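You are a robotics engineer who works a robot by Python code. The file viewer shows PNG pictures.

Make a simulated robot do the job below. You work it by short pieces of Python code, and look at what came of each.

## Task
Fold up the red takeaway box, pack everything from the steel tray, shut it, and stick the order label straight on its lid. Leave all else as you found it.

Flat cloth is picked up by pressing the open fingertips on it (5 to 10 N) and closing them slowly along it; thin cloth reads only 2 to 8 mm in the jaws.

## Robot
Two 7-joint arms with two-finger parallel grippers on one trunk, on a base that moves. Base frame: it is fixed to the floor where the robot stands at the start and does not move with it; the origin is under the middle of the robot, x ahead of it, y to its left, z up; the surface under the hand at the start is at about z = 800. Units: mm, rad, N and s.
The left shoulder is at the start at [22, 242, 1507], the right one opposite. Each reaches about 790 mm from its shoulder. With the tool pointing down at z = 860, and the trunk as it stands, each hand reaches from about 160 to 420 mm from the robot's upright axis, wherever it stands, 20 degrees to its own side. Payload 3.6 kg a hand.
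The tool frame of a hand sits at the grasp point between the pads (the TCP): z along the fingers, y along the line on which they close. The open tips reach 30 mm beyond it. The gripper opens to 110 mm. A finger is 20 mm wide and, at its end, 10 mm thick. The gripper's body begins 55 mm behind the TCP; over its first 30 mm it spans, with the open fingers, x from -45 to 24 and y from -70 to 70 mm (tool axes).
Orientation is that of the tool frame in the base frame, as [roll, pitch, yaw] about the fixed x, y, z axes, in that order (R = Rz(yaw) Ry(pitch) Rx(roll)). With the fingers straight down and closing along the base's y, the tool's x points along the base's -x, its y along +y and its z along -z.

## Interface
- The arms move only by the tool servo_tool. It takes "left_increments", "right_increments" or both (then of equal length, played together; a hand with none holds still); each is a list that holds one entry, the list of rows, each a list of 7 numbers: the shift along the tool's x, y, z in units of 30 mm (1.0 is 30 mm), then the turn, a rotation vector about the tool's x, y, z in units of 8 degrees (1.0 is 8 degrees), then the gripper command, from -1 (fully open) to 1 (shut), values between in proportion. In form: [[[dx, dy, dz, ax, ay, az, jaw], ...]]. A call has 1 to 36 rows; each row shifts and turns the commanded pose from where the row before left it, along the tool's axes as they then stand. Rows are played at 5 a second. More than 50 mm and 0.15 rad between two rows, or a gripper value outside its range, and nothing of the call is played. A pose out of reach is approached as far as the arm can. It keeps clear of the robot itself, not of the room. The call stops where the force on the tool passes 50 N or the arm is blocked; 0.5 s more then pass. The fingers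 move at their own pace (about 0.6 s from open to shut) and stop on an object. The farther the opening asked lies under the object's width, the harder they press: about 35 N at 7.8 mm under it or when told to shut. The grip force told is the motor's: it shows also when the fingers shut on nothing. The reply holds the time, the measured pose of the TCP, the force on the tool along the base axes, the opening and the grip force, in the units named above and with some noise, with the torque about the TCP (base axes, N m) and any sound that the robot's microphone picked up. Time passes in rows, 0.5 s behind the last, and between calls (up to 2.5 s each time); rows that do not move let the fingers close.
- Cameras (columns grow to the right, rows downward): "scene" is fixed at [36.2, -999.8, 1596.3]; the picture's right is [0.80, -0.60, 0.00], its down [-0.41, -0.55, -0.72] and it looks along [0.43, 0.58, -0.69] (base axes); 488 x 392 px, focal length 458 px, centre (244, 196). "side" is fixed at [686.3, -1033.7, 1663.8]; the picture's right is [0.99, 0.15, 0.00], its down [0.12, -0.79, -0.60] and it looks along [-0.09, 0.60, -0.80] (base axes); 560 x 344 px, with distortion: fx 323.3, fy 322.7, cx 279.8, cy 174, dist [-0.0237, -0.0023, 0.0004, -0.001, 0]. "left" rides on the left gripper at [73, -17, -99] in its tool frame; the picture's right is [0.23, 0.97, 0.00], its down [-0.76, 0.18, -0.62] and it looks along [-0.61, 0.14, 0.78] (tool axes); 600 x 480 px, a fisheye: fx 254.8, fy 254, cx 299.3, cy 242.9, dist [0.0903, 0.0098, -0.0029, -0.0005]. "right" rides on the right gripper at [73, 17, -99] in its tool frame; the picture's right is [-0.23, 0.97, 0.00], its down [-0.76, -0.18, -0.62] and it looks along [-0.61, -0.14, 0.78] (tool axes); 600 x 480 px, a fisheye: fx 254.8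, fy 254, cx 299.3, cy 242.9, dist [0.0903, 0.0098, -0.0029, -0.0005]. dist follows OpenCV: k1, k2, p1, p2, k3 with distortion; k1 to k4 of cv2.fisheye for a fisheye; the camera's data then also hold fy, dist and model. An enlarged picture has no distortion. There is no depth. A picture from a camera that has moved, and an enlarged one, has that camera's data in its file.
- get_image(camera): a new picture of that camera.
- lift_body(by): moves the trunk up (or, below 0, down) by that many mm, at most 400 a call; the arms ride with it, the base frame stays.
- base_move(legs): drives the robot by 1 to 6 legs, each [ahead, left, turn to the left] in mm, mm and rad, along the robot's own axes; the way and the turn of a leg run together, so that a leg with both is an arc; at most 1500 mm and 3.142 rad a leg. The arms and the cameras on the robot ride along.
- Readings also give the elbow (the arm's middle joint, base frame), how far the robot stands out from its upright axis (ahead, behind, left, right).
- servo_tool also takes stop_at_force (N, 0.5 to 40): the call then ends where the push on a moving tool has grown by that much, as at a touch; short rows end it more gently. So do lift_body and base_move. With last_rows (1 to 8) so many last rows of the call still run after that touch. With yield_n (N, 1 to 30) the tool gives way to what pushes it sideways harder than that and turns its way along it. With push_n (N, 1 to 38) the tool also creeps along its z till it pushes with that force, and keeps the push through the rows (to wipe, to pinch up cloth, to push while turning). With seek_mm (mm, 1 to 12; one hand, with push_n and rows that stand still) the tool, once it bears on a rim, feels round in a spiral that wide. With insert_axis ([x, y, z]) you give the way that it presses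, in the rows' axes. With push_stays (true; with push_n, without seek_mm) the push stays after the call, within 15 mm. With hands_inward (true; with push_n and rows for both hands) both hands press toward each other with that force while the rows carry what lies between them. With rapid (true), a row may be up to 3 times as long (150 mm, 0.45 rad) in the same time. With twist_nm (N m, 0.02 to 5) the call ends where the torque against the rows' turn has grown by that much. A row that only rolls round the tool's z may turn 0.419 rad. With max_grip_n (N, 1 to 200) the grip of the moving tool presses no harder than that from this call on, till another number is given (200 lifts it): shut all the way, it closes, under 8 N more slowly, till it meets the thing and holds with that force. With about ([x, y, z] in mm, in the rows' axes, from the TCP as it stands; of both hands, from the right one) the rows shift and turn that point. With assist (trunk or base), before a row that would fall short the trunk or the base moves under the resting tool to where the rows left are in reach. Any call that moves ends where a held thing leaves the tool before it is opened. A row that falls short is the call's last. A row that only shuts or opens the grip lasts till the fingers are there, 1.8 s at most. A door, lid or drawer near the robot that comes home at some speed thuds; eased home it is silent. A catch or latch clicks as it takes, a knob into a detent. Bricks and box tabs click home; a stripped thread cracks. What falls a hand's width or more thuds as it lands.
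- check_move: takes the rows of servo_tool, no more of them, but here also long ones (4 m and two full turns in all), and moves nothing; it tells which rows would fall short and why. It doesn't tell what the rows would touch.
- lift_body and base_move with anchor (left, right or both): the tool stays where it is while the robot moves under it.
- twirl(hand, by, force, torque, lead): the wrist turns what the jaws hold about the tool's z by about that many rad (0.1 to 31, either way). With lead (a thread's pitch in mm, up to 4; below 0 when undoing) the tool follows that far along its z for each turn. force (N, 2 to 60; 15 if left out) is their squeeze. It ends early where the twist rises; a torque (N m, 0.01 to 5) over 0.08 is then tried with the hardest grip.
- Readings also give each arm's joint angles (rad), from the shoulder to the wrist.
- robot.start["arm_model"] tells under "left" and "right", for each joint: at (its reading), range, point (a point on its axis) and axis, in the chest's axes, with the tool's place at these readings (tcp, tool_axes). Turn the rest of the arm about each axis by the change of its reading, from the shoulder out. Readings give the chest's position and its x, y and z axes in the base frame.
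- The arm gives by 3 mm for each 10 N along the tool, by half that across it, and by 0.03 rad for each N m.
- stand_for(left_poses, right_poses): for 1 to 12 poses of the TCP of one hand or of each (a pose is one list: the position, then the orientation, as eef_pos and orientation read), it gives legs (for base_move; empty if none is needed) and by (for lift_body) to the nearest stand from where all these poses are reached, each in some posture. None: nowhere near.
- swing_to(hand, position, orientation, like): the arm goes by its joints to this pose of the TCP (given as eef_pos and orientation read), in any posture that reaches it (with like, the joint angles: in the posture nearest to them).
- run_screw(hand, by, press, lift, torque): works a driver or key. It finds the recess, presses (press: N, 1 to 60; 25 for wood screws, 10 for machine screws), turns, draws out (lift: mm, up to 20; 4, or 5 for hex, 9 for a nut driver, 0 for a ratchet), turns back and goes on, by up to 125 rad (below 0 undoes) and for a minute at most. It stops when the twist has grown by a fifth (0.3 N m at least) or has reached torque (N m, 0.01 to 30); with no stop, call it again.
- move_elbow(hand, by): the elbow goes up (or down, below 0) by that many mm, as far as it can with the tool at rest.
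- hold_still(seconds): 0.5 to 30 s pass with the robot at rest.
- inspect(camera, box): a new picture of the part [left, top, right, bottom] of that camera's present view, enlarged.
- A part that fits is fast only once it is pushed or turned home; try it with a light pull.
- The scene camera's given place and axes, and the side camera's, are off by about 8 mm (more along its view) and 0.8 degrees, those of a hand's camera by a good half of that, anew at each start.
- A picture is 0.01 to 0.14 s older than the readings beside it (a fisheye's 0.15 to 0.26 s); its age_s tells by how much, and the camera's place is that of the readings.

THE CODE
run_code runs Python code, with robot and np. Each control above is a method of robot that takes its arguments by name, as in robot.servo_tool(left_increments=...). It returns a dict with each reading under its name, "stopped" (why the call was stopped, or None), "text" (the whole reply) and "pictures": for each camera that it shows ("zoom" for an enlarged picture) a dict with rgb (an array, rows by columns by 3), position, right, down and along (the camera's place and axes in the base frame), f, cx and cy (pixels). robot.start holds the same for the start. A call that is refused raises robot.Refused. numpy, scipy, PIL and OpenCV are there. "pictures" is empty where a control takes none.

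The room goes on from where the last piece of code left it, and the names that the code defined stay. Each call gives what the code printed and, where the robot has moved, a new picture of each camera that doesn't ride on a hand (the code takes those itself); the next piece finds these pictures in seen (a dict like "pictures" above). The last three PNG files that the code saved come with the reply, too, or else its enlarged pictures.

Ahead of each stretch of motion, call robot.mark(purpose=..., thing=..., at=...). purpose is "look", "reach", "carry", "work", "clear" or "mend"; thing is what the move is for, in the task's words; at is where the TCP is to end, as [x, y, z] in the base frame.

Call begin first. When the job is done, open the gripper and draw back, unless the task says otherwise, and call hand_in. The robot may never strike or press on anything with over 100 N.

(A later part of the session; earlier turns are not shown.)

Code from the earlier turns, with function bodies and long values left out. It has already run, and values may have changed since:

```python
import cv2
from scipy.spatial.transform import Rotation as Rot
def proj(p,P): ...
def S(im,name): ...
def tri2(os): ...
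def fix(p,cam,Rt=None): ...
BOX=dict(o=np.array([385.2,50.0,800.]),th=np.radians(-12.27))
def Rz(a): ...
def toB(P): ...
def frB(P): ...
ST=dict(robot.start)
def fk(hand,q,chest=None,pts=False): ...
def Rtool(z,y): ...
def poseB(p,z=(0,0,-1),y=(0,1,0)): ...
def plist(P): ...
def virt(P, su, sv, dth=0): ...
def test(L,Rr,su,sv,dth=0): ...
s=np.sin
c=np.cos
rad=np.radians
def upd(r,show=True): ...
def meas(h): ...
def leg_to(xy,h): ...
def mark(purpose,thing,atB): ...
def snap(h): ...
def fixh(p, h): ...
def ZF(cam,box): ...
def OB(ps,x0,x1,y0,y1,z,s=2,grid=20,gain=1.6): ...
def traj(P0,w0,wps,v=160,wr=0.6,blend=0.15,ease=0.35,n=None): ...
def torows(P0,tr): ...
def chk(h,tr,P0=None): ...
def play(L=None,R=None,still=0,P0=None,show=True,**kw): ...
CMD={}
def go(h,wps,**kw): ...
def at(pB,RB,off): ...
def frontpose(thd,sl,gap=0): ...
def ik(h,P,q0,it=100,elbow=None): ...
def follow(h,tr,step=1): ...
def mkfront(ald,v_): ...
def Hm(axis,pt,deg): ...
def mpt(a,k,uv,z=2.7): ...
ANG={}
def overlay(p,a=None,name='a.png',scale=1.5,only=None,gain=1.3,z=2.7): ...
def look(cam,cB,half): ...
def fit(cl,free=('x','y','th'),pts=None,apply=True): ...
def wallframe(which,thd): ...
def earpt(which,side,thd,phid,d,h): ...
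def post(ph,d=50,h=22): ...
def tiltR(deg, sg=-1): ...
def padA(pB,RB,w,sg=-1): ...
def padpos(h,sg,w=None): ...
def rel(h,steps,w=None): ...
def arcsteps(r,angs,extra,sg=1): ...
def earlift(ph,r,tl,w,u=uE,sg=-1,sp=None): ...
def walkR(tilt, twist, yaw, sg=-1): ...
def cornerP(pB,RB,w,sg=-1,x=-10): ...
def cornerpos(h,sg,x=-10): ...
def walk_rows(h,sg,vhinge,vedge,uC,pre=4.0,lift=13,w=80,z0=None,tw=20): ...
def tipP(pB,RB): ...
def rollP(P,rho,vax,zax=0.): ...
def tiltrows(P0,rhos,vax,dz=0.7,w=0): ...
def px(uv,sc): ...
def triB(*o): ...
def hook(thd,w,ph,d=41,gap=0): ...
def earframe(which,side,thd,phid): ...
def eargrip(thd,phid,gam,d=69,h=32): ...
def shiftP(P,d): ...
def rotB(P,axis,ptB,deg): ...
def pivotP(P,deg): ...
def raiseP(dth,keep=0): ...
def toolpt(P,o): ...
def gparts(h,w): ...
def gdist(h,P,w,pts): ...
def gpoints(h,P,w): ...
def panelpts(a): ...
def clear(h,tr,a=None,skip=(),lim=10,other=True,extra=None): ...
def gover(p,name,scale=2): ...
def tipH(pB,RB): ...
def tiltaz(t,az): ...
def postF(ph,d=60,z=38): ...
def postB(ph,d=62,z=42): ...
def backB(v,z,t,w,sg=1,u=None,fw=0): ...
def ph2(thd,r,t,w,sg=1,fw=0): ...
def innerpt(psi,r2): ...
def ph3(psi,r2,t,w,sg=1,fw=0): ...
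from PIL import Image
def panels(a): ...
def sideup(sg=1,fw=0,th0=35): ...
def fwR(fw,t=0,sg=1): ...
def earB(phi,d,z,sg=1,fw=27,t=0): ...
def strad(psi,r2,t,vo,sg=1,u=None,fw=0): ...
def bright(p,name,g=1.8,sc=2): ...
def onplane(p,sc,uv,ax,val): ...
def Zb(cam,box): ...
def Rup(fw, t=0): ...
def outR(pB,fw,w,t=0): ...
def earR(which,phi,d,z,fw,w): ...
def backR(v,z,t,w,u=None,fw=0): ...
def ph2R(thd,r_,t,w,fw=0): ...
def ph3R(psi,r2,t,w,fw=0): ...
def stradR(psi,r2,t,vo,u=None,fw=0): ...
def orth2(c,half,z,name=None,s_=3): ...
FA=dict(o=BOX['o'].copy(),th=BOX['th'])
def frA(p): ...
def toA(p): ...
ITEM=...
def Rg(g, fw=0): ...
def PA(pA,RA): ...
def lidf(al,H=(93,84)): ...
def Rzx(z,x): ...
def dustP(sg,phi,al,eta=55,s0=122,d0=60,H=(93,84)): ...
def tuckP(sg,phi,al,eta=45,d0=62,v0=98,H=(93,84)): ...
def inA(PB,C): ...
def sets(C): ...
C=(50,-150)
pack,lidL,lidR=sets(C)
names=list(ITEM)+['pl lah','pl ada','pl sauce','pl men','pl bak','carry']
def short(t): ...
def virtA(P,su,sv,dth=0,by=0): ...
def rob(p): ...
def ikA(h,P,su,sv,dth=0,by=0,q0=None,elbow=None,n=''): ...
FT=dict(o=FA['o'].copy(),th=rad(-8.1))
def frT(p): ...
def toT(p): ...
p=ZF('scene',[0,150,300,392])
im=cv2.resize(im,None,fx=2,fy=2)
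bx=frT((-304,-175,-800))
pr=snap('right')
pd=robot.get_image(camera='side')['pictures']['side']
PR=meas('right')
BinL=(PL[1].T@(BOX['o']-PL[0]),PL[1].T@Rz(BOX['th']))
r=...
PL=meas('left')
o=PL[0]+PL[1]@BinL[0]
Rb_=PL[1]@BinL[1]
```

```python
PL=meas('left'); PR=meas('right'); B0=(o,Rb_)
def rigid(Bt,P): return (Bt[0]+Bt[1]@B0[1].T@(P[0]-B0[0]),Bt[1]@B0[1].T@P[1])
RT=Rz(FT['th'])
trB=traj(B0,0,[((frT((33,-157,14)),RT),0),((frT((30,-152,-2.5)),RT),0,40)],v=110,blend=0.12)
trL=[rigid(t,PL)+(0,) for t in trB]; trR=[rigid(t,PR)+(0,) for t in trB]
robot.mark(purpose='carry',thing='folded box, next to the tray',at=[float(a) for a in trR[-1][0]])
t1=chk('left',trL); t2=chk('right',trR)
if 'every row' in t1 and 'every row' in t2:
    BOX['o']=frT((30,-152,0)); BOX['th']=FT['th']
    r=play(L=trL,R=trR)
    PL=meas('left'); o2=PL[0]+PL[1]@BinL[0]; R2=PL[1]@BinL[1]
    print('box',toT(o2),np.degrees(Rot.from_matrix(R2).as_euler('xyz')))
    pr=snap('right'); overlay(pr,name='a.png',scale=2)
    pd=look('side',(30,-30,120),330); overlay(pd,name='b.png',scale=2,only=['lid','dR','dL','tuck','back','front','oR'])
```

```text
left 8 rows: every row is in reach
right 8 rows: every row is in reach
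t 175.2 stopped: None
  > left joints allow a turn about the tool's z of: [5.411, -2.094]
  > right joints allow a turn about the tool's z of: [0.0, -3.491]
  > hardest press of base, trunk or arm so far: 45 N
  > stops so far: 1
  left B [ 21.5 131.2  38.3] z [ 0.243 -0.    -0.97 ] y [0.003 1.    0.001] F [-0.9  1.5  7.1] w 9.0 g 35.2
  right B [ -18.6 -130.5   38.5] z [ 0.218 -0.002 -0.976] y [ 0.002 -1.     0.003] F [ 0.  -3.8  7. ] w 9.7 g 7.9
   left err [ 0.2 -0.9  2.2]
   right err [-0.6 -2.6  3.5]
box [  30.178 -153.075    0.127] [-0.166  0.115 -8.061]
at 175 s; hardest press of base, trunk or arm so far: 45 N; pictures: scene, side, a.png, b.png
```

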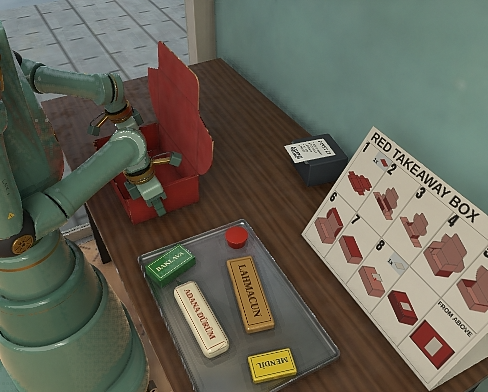

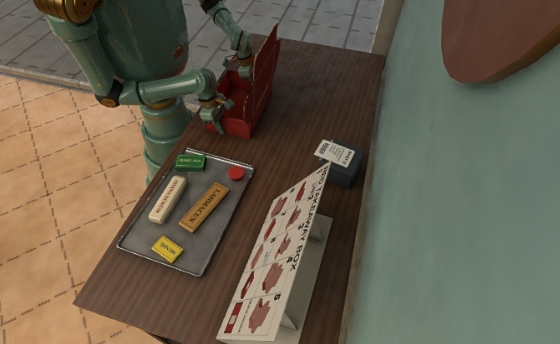

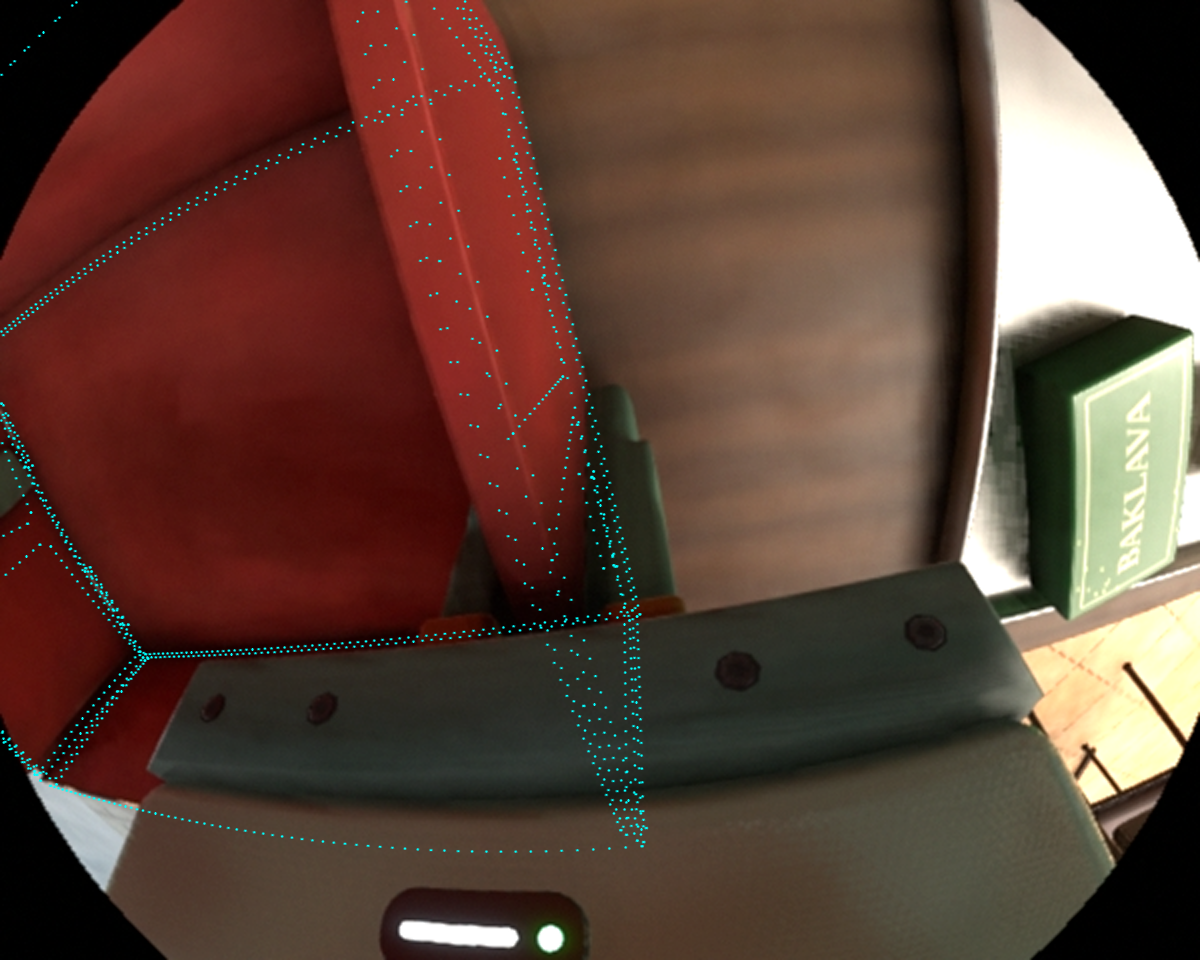

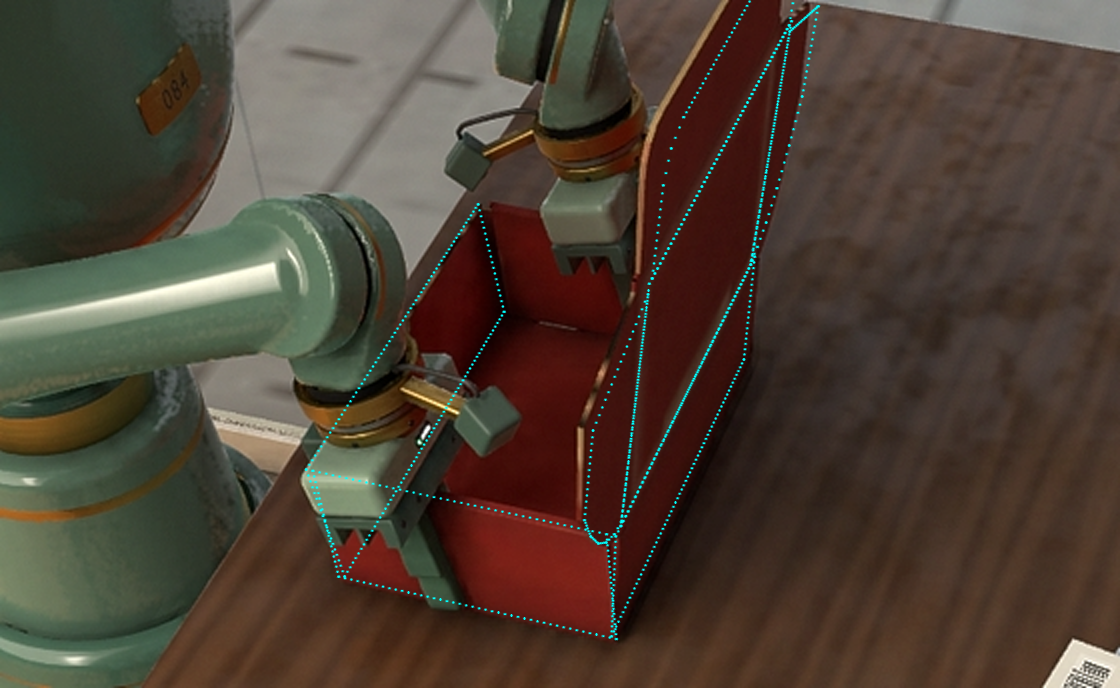

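```python
ANG.update(back=87.3,lid=-2.5,front=86)
def PB(p,R_): return (frB(np.asarray(p,float)),Rz(BOX['th'])@R_)
def itemB(k):
    it=ITEM[k]; return toB(frA((*it['c'],0)))[:2], it['yaw']+np.degrees(FA['th']-BOX['th'])
for k in ITEM: print(k,*itemB(k))
def up(P,d): return (P[0]-d*P[1][:,2],P[1])
cB,yw=itemB('lahmacun')
PL=CMD['left']; PR=CMD['right']
wR=[(up(PR,3),28),(up(PR,100),28),(PB((-25,-240,150),Rg(25,6)),45),(PB((35,-390,135),Rg(62)),70),(PB((*cB,100),Rg(90+yw)),76)]
wL=[(up(PL,3),28),(up(PL,100),28),(PB((5,200,175),Rg(200,6)),28),(PB((20,280,220),Rot.from_euler('x',-rad(15)).as_matrix()@Rg(230)),28)]
trR=traj(PR,9.7,wR,v=190,blend=0.12); trL=traj(PL,9,wL,v=170,blend=0.12)
trR=[PR+(28,)]+[(t[0],t[1],max(t[2],28)) for t in trR]; trL=[PL+(28,)]+[(t[0],t[1],28) for t in trL]
print(len(trR),len(trL),[round(t[2]) for t in trR])
clear('right',trR,lim=20,other=False); clear('left',trL,lim=20,other=False)
t1=chk('right',trR,PR); t2=chk('left',trL,PL); follow('right',trR,4); follow('left',trL,4)
```

```text
lahmacun [  56.135 -447.977] -15.351065497376542
adana [ -59.399 -459.569] -1.1510654973765417
sauce [ 104.393 -306.   ] -6.451065497376542
mendil [  12.34 -606.56] -16.151065497376543
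baklava [ -58.548 -305.187] -75.45106549737655
17 15 [28, 28, 28, 28, 29, 33, 37, 42, 46, 51, 55, 60, 64, 69, 72, 75, 76]
right clearances: {'bottom': (1.4, 'tip-', 1), 'front': (15.1, 'extra', 1), 'eFR': (0.1, 'rail', 1), 'eBR': (12.3, 'tip+', 1.5), 'oR': (-2.8, 'rail', 1), 'rR': (-2.6, 'rail', 1), 'iR': (-2.6, 'rail', 1), 'table': (3.5, '', 1)}
left clearances: {'bottom': (1.8, 'tip-', 1), 'front': (15.9, 'cam', 1), 'eFL': (7.2, 'rail', 1), 'eBL': (10.2, 'tip-', 4.5), 'oL': (-2.8, 'rail', 1), 'rL': (-2.4, 'rail', 1), 'iL': (-2.4, 'rail', 1), 'table': (4.5, '', 1)}
right 17 rows: every row is in reach
left 15 rows: every row is in reach
1 [-0.13 -0.04 -0.43  1.87  2.37  1.82 -0.18] 0.0 elb [-325. -244.  208.] wr [ -60. -128.  220.]
5 [-0.08  0.05 -0.53  2.19  2.13  2.35 -0.43] 0.0 elb [-311. -271.  206.] wr [ -78. -136.  311.]
9 [ 0.04  0.41 -0.34  2.25  2.47  2.57 -0.95] 0.0 elb [-271. -384.  228.] wr [ -41. -247.  337.]
13 [ 0.11  0.59 -0.13  1.99  2.86  2.39 -1.49] 0.0 elb [-252. -438.  258.] wr [  17. -357.  328.]
17 [ 0.18  0.52  0.06  1.63  2.86  2.23 -2.13] 0.0 elb [-230. -425.  254.] wr [  56. -448.  290.]
1 [ 0.22  0.48 -0.82  1.84  0.79 -1.73  1.38] 0.0 elb [-226.  339.  239.] wr [-25. 132. 220.]
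5 [ 0.2   0.49 -0.72  2.14  1.02 -2.12  1.59] 0.0 elb [-232.  345.  240.] wr [-44. 133. 301.]
9 [ 0.23  0.59 -0.45  2.22  1.61 -2.51  2.1 ] 0.0 elb [-221.  378.  261.] wr [-13. 205. 365.]
13 [ 0.22  0.77 -0.2   2.13  1.94 -2.36  2.27] 0.0 elb [-227.  428.  299.] wr [ 15. 302. 397.]
15 [ 0.21  0.81 -0.13  2.09  2.01 -2.32  2.3 ] 0.0 elb [-231.  438.  308.] wr [ 20. 329. 404.]
at 175 s; hardest press of base, trunk or arm so far: 45 N; pictures: scene, side
```

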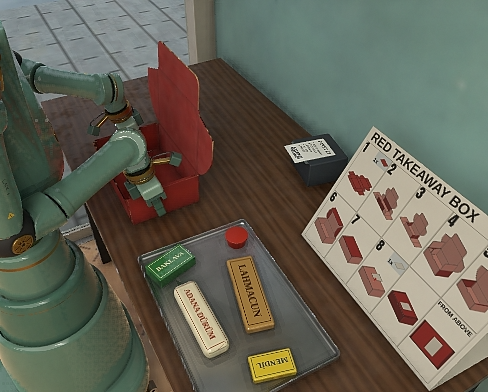

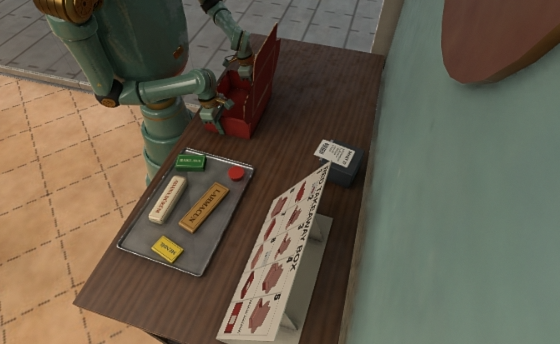

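```python
def wsteps(tr,w0):
    out=[];last=w0;wend=tr[-1][2]
    for t in tr:
        w=t[2]
        if abs(w-wend)<3.3: w=wend
        if abs(w-last)<3.3 and w!=wend: w=last
        out.append((t[0],t[1],w)); last=w
    return out
mark('reach','lahmacun',(*cB,36))
r=play(L=trL,R=wsteps(trR,9.7),P0={'left':PL,'right':PR},max_grip_n=20)
def itemover(p,k,name,c_=None,yw_=None,z=None):
    it=ITEM[k]; cB,yw=itemB(k)
    if c_ is not None: cB=np.asarray(c_,float)
    if yw_ is not None: yw=yw_
    im=overlay(p,name=None,scale=2,only=[],gain=1.1)
    if k=='sauce': Q=np.array([(it['W']/2*c(a),it['W']/2*s(a)) for a in np.linspace(0,2*np.pi,60)])
    else:
        C4=np.array([(1,1),(1,-1),(-1,-1),(-1,1),(1,1)])*[it['W']/2,it['L']/2]; Q=np.concatenate([np.linspace(C4[i],C4[i+1],25) for i in range(4)])
    Q=Q@Rz(rad(yw))[:2,:2].T+cB; Q=np.c_[Q,np.full(len(Q),it['top'] if z is None else z)]
    for x,y in (proj(p,frB(Q))+.5)*2-.5: cv2.circle(im,(int(x*16),int(y*16)),16,(0,255,255),-1,cv2.LINE_AA,4)
    if name: S(im,name)
    return im
pr=snap('right'); itemover(pr,'lahmacun','a.png')
ps=look('scene',(0,0,110),230); overlay(ps,name='b.png',scale=2,only=['lid','dR','dL','tuck','back','front','oR','oL'])
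```

```text
t 179.7 stopped: None
  > left joints allow a turn about the tool's z of: [5.585, -0.873]
  > right joints allow a turn about the tool's z of: [6.109, -0.873]
  > hardest press of base, trunk or arm so far: 45 N
  > stops so far: 1
  left B [ 21.2 279.7 219.5] z [ 0.002 -0.259 -0.966] y [-0.768  0.618 -0.167] F [-0.5  0.7 -0.2] w 28.0 g 0.1
  right B [  56.6 -449.    98.6] z [-0.     0.004 -1.   ] y [ 0.964 -0.265 -0.002] F [0.  0.4 0.9] w 76.6 g 0.2
   left err [ 1.2 -0.3 -0.5]
   right err [ 0.5 -1.  -1.4]
at 180 s; hardest press of base, trunk or arm so far: 45 N; pictures: scene, side, a.png, b.png
```

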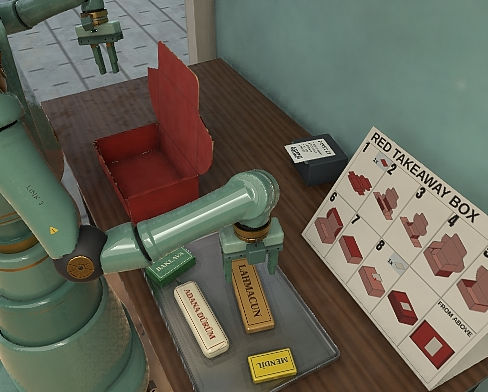

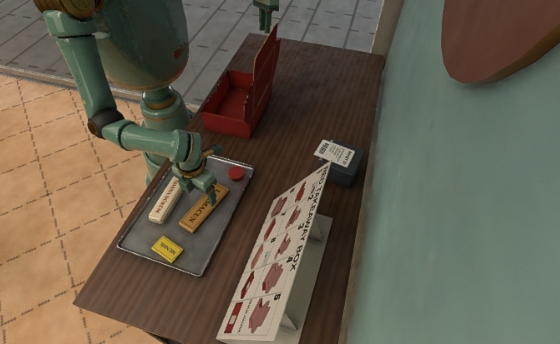

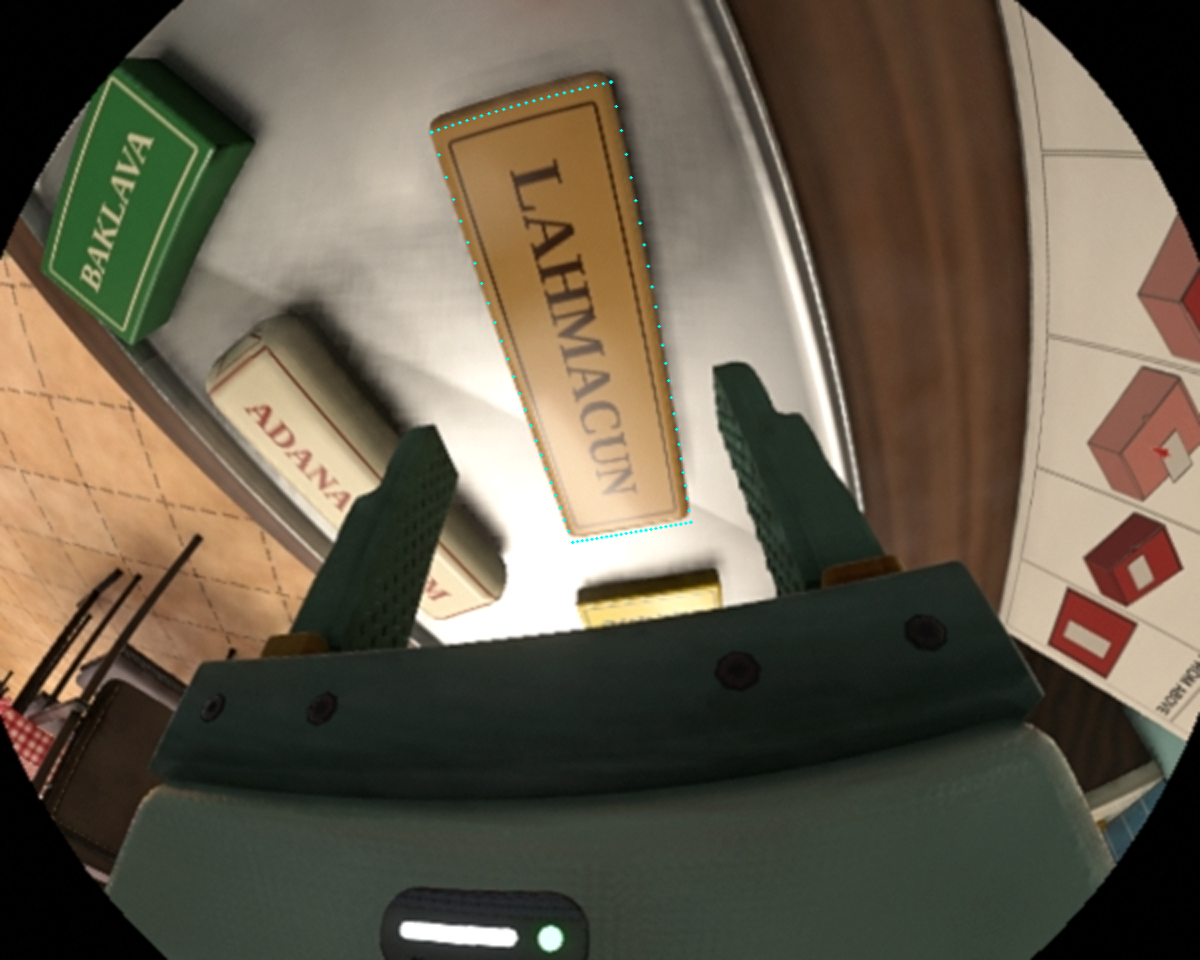

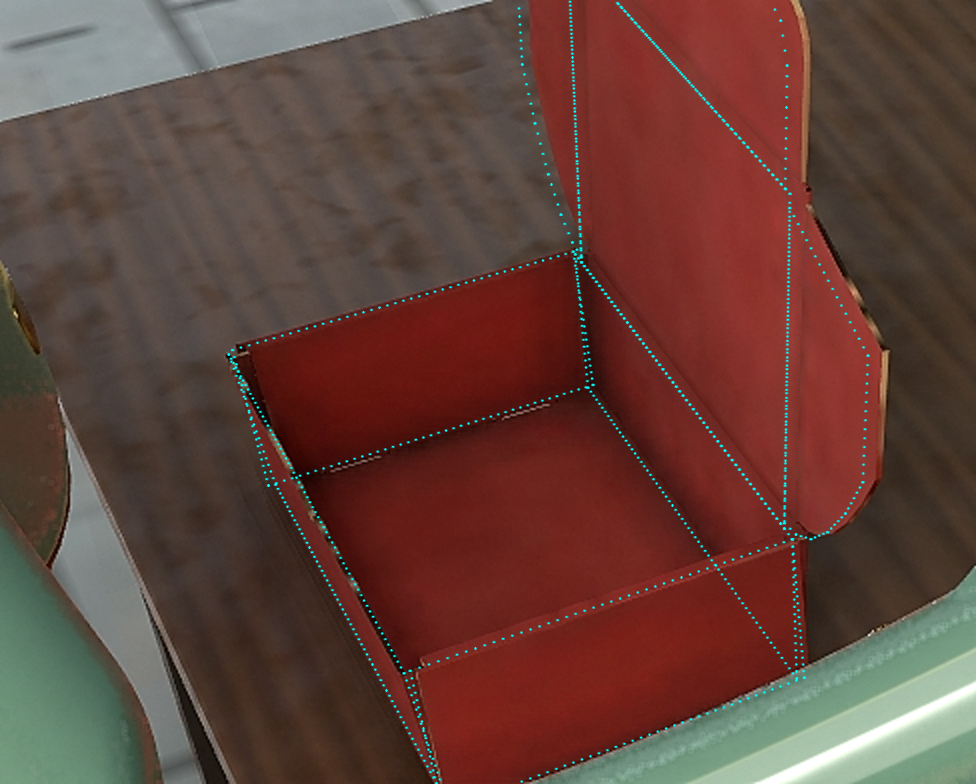

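```python
cl=[(ps,2,'oR',(-88,-217,0),(417,674)),(ps,2,'bottom',(31,125.4,3.2),(503,418)),(ps,2,'bottom',(60,125.4,3.2),(550,405)),(ps,2,'bottom',(-60,125.4,3.2),(330,470)),(ps,2,'bottom',(-31,125.4,3.2),(381,457)),
    (ps,2,'dR',(305.5,-195.5,2.7),(881,350)),(ps,2,'lid',(338.5,-122,2.7),(806,188)),(ps,2,'front',(-169,130.5,1.35),(233,353)),(ps,2,'oR',(88,-217,0),(803,540)),(ps,2,'back',(169,-130.5,1.35),(806,536))]
fit(cl,free=('x','y','th','back','lid','front'))
overlay(ps,name='b.png',scale=2,only=['lid','dR','dL','tuck','back','front','oR','oL'])
pd=look('side',(30,-30,120),330); overlay(pd,name='c.png',scale=2,only=['lid','dR','dL','tuck','back','front','oR','oL'])
print(toT(BOX['o']),np.degrees(BOX['th']))
for k in ITEM:
    ITEM[k]['c']=tuple(toA(frA((*ITEM[k]['c'],0))+Rz(BOX['th'])@[0,2.5,0])[:2])
im=itemover(pr,'lahmacun',None); 
for k in ('baklava','adana','mendil'): im=np.maximum(im,itemover(pr,k,None))
S(im,'a.png')
```

```text
fit {'x': 2.52, 'y': -0.59, 'th': 0.14, 'back': 85.72, 'lid': -1.49, 'front': 86.97} res [0.8 2.1 1.4 0.9 2.1 1.  0.9 0.4 1.2 0.4]
[  32.525 -152.589    0.   ] -7.95917759549127
at 180 s; hardest press of base, trunk or arm so far: 45 N; pictures: b.png, c.png, a.png
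```

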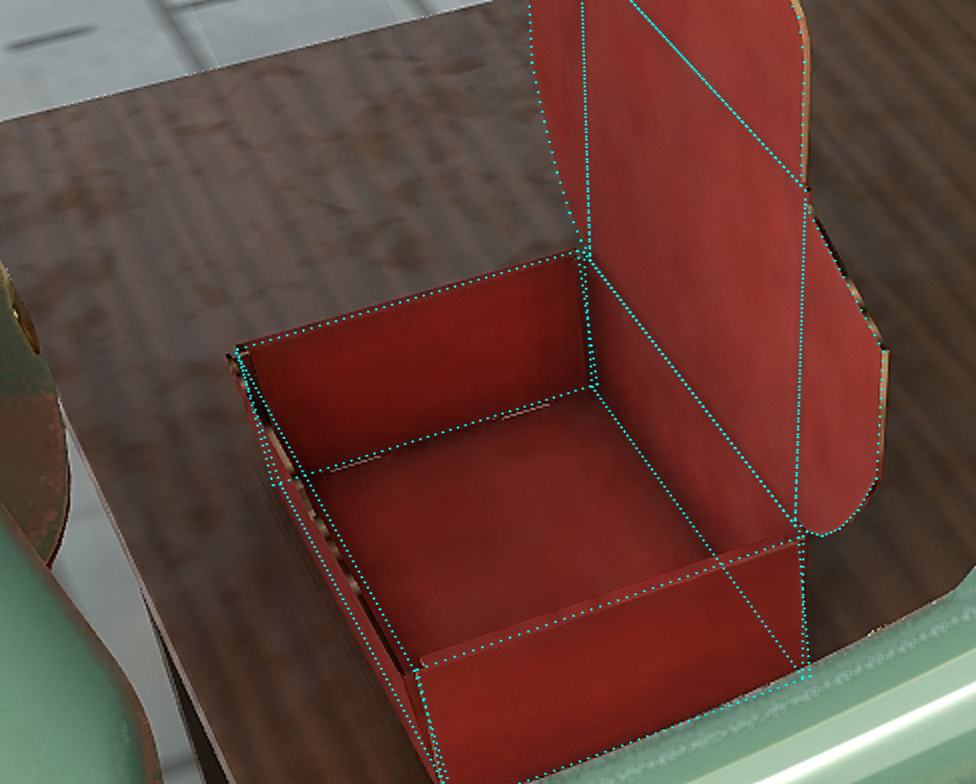

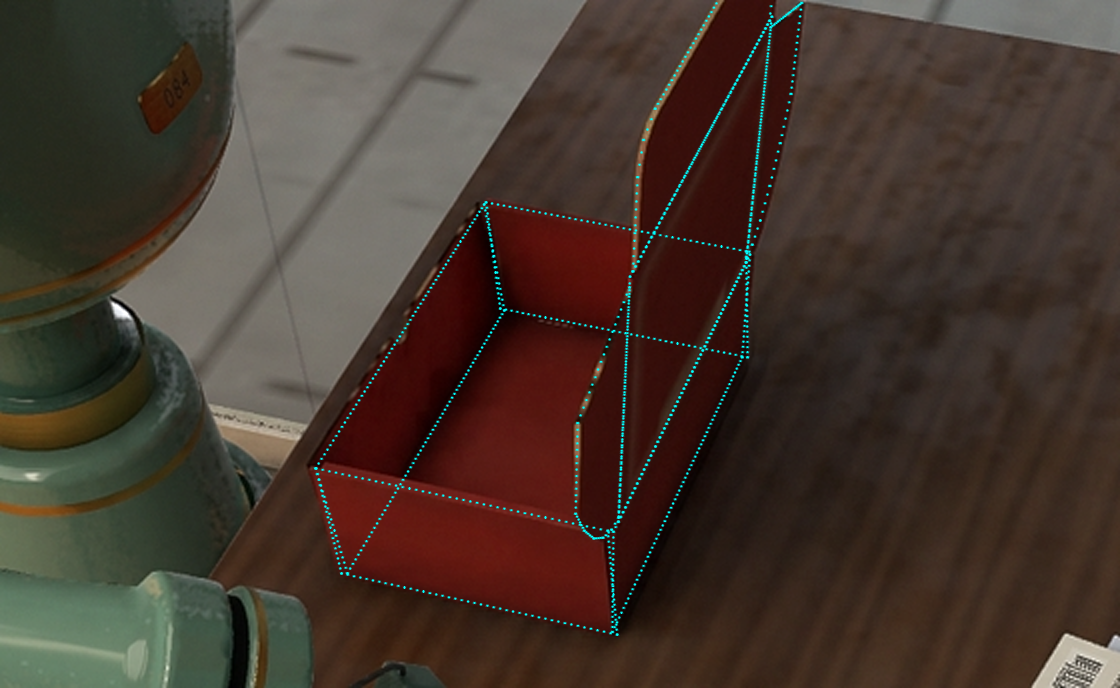

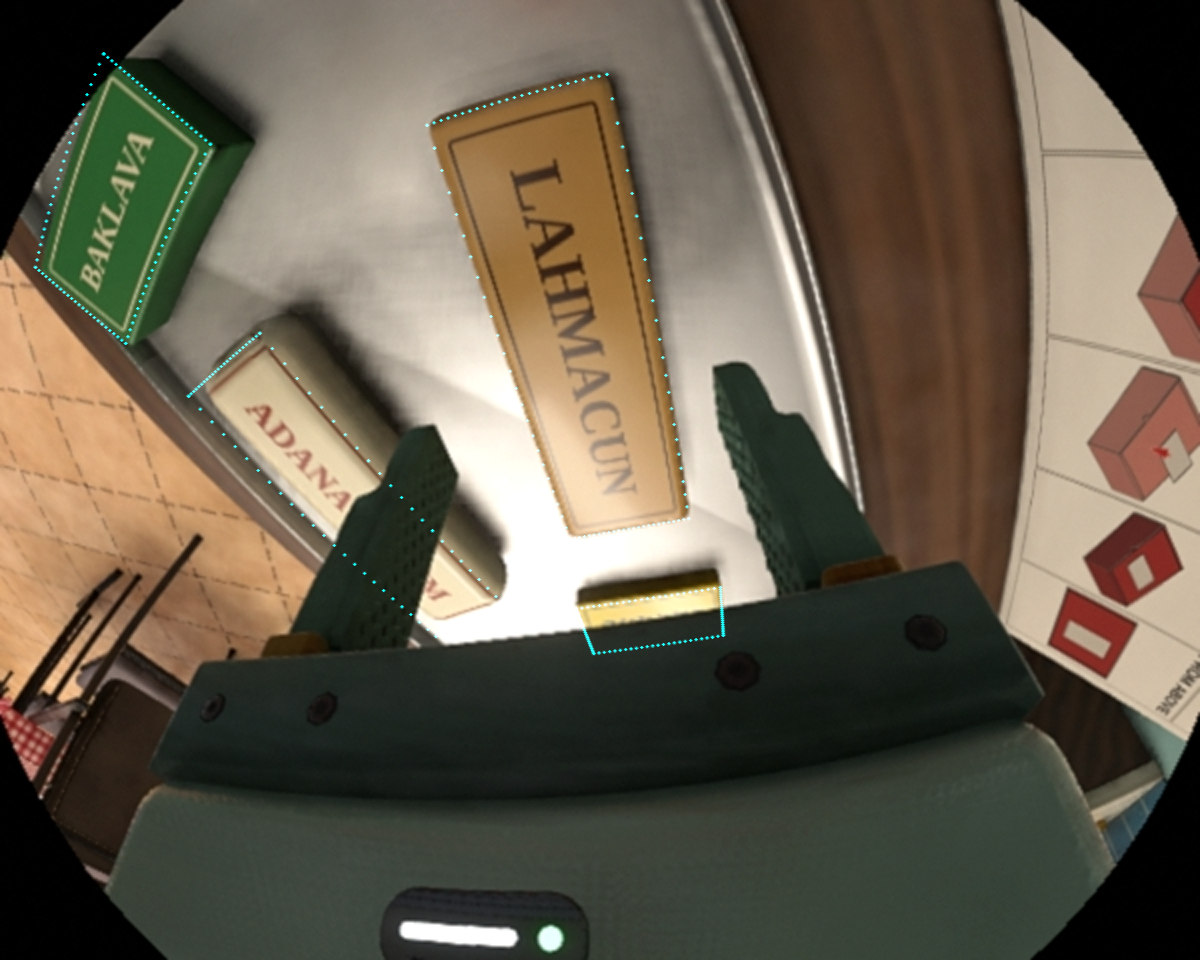

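```python
BOX['o']=BOX['o']-Rz(BOX['th'])@[0.8,0,0]
def graspP(k,z,dg=0):
    cB,yw=itemB(k); return PB((*cB,z),Rg(90+yw+dg))
G=graspP('lahmacun',36.5)
tr=go('right',[(G,76)],v=120); tr=wsteps(tr,76)+[G+(0,)]*4
mark('reach','lahmacun',toB(G[0]))
car=[(shiftP(G,(-3,5,45)),0),(PB((30,-340,128),Rg(83)),0),(PB((20,-220,146),Rg(90)),0),(PB((24,-50,146),Rg(90)),0),(PB((29,-15,110),Rg(90)),0),(PB((30,-15,60),Rg(90)),0),(PB((30,-15,38),Rg(90)),0,70)]
tc=traj(G,0,car,v=210,blend=0.12)
t1=chk('right',tr+tc); clear('right',[(t[0],t[1],60) for t in tc],lim=15); follow('right',tr+tc,4)
print([toB(t[0]).round(0).tolist() for t in tc])
if 'every row' in t1:
    r=play(R=tr)
```

```text
right 26 rows: every row is in reach
right clearances: {'lid': (3.8, 'body', 17), 'back': (8.5, 'rail', 17), 'bottom': (5.3, 'tip-', 17), 'table': (8.0, '', 17)}
1 [ 0.2   0.37  0.2   1.61  2.64  2.31 -2.33] 0.0 elb [-225. -387.  237.] wr [  54. -449.  283.]
5 [ 0.21  0.25  0.28  1.45  2.65  2.06 -2.3 ] 0.0 elb [-221. -354.  226.] wr [  53. -445.  227.]
9 [ 0.21  0.25  0.28  1.45  2.65  2.06 -2.3 ] 0.0 elb [-221. -354.  226.] wr [  53. -445.  227.]
13 [ 0.13  0.37  0.03  1.86  2.55  2.49 -2.31] 0.0 elb [-244. -379.  230.] wr [  36. -368.  304.]
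17 [ 0.26  0.33 -0.45  2.02  2.36  2.77 -2.17] 0.0 elb [-208. -355.  230.] wr [  21. -212.  335.]
21 [ 0.38 -0.04 -0.7   1.75  2.17  2.72 -1.97] 0.0 elb [-176. -237.  229.] wr [ 25. -53. 329.]
25 [ 0.23 -0.3  -0.49  1.38  2.27  2.05 -1.74] 0.0 elb [-219. -163.  232.] wr [ 30. -15. 232.]
26 [ 0.23 -0.3  -0.48  1.36  2.28  2.03 -1.74] 0.0 elb [-219. -162.  232.] wr [ 30. -15. 228.]
[[52.0, -443.0, 47.0], [49.0, -433.0, 75.0], [43.0, -404.0, 98.0], [36.0, -369.0, 114.0], [30.0, -331.0, 128.0], [26.0, -292.0, 135.0], [23.0, -252.0, 141.0], [21.0, -212.0, 145.0], [21.0, -171.0, 146.0], [22.0, -131.0, 146.0], [23.0, -90.0, 146.0], [25.0, -53.0, 139.0], [28.0, -26.0, 115.0], [29.0, -16.0, 81.0], [30.0, -15.0, 55.0], [30.0, -15.0, 42.0], [30.0, -15.0, 38.0]]
t 183.3 stopped: None
  > left_mean force: [0.05, -0.25, -0.06]
  > right_mean force: [-0.17, -0.01, -0.03]
  > right joints allow a turn about the tool's z of: [5.934, -0.873]
  > hardest press of base, trunk or arm so far: 45 N
  > stops so far: 1
  left B [ 20.1 280.  219.5] z [ 0.001 -0.259 -0.966] y [-0.767  0.62  -0.167] F [ 0.3  0.5 -0.6] w 28.0 g 0.1
  right B [  53.4 -445.4   37.4] z [-0.001 -0.003 -1.   ] y [ 0.965 -0.263 -0.001] F [ 0.1  0.  -0.3] w 57.6 g 20.8
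   right err [ 0.1 -0.3  0.9]
at 183 s; hardest press of base, trunk or arm so far: 45 N; pictures: scene, side
```

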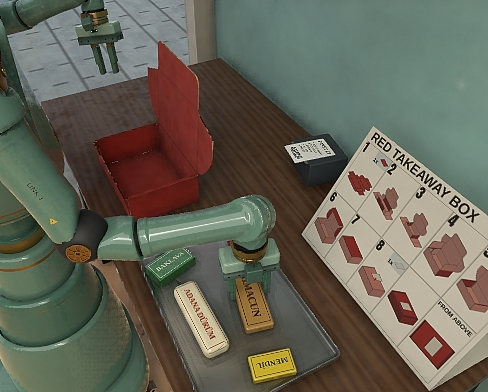

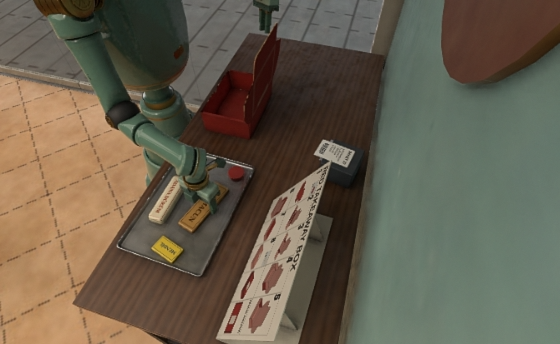

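```python
mark('carry','lahmacun',(30,-15,38))
r=play(R=tc,P0={'right':CMD['right']})
pr=snap('right'); overlay(pr,name='a.png',scale=2,only=['bottom','iL','back','front'])
ps=look('scene',(0,0,60),200); bright(ps,'b.png',1.2)
```

```text
t 187.5 stopped: None
  > right joints allow a turn about the tool's z of: [0.0, -1.745]
  > hardest press of base, trunk or arm so far: 45 N
  > stops so far: 1
  left B [ 20.  280.2 219.5] z [ 0.001 -0.259 -0.966] y [-0.767  0.62  -0.167] F [-1.2 -0.4 -0.2] w 28.0 g 0.2
  right B [ 27.4 -14.5  37.9] z [ 0.002 -0.007 -1.   ] y [1.    0.001 0.002] F [ 0.  -0.2 -0.8] w 57.6 g 20.8
   right err [-2.6  0.5 -0.1]
at 188 s; hardest press of base, trunk or arm so far: 45 N; pictures: scene, side, a.png, b.png
```

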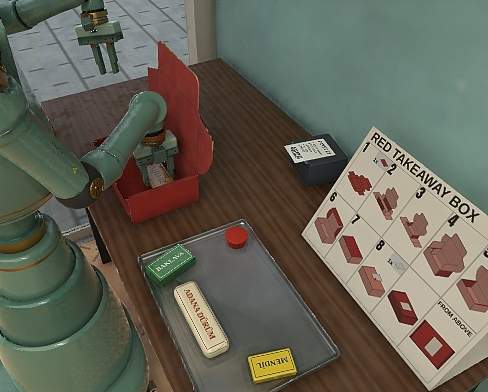

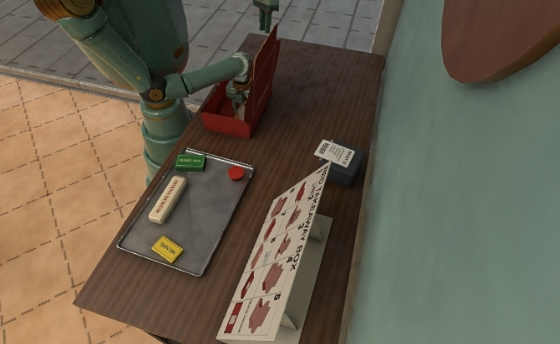

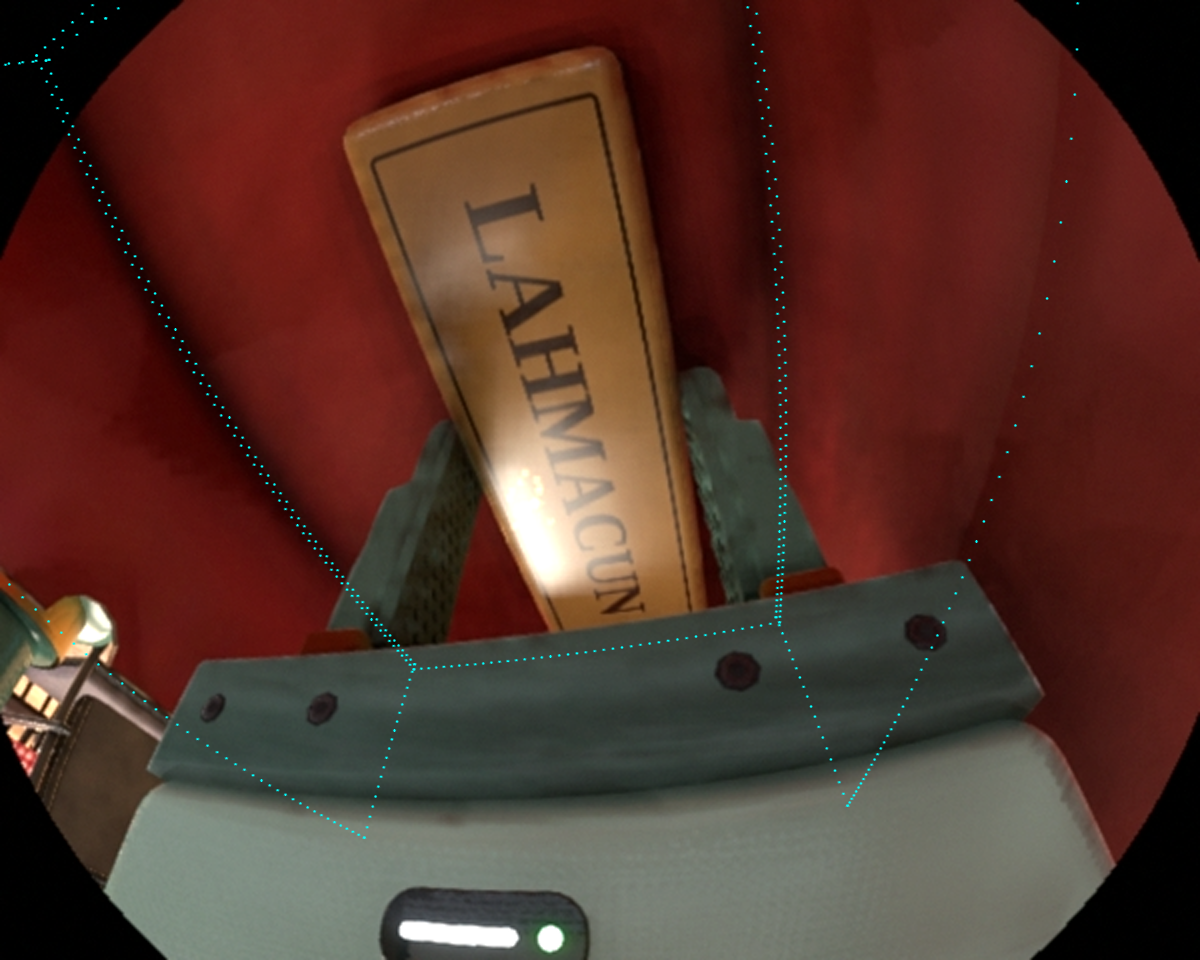

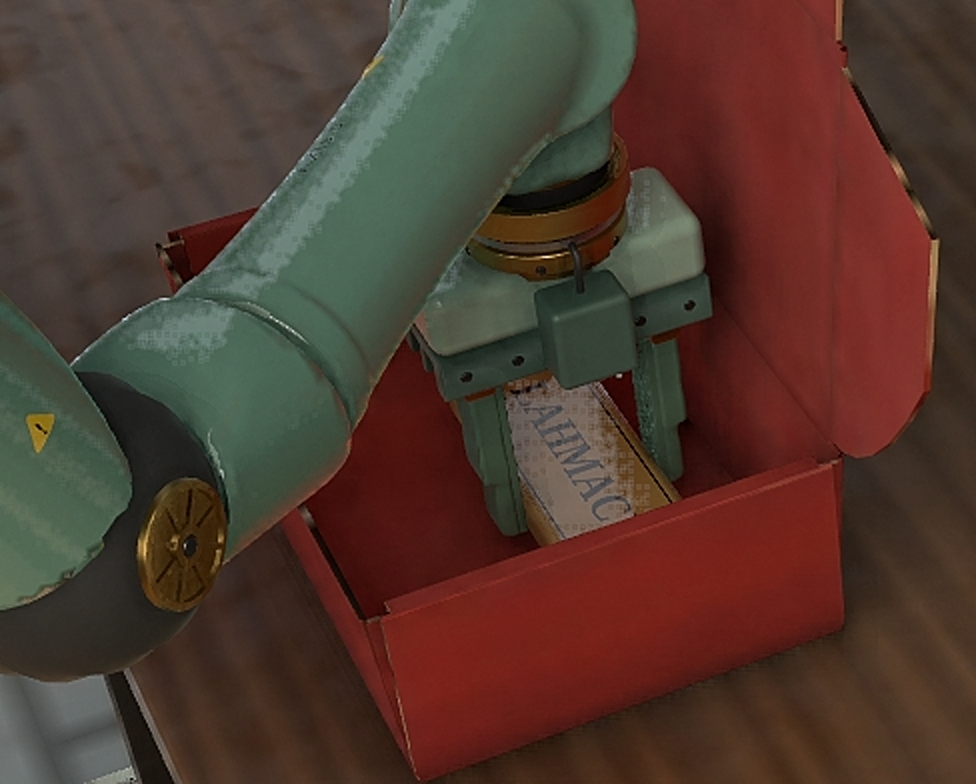

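```python
P=CMD['right']; P1=shiftP(P,(4.5,0,-1.2))
r=play(R=[P1+(0,),P1+(0,)],P0={'right':P})
lahU=toB(meas('right')[0])
cB,yw=itemB('adana')
mark('reach','Adana dürüm',(*cB,42))
pre=graspP('adana',100)
wp=[(shiftP(P1,(-2,0,40)),66),(PB((15,-40,135),Rg(90)),66),(PB((-10,-200,145),Rg(90)),66),(PB((-50,-400,130),Rg(90)),72),(pre,72)]
tr=[P1+(66,)]*2+wsteps(traj(P1,66,wp,v=230,blend=0.12),66)
t1=chk('right',tr,P1); clear('right',tr,lim=12)
if 'every row' in t1 and not r['stopped']:
    r=play(R=tr,P0={'right':P1})
    pr=snap('right'); itemover(pr,'adana','a.png')
    ps=look('scene',(0,0,60),200); bright(ps,'b.png',1.2)
```

```text
t 188.7 stopped: None
  > right joints allow a turn about the tool's z of: [0.0, -1.745]
  > hardest press of base, trunk or arm so far: 45 N
  > stops so far: 1
  left B [ 20.  280.3 219.5] z [ 0.001 -0.259 -0.966] y [-0.767  0.62  -0.167] F [-0.3  0.3  0. ] w 28.0 g 0.1
  right B [ 32.2 -16.4  37. ] z [ 0.003 -0.002 -1.   ] y [1.    0.001 0.003] F [-0.3  1.   1.3] w 57.6 g 20.9
   right err [-2.3 -1.4  0.2]
right 16 rows: every row is in reach
right clearances: {'bottom': (4.1, 'tip-', 2), 'back': (5.8, 'fin+', 2), 'lid': (-0.8, 'body', 2), 'table': (6.8, '', 2)}
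t 192.6 stopped: None
  > right joints allow a turn about the tool's z of: [2.443, -0.524]
  > hardest press of base, trunk or arm so far: 45 N
  > stops so far: 1
  left B [ 19.9 280.1 219.6] z [ 0.001 -0.259 -0.966] y [-0.767  0.62  -0.167] F [-0.3  0.4 -0.4] w 28.0 g 0.0
  right B [ -62.1 -456.5  100.8] z [ 0.002 -0.004 -1.   ] y [ 1.    -0.021  0.002] F [0.1 0.2 0.6] w 72.2 g 0.1
   right err [ 0.1 -0.2  0.8]
at 193 s; hardest press of base, trunk or arm so far: 45 N; pictures: scene, side, a.png, b.png
```

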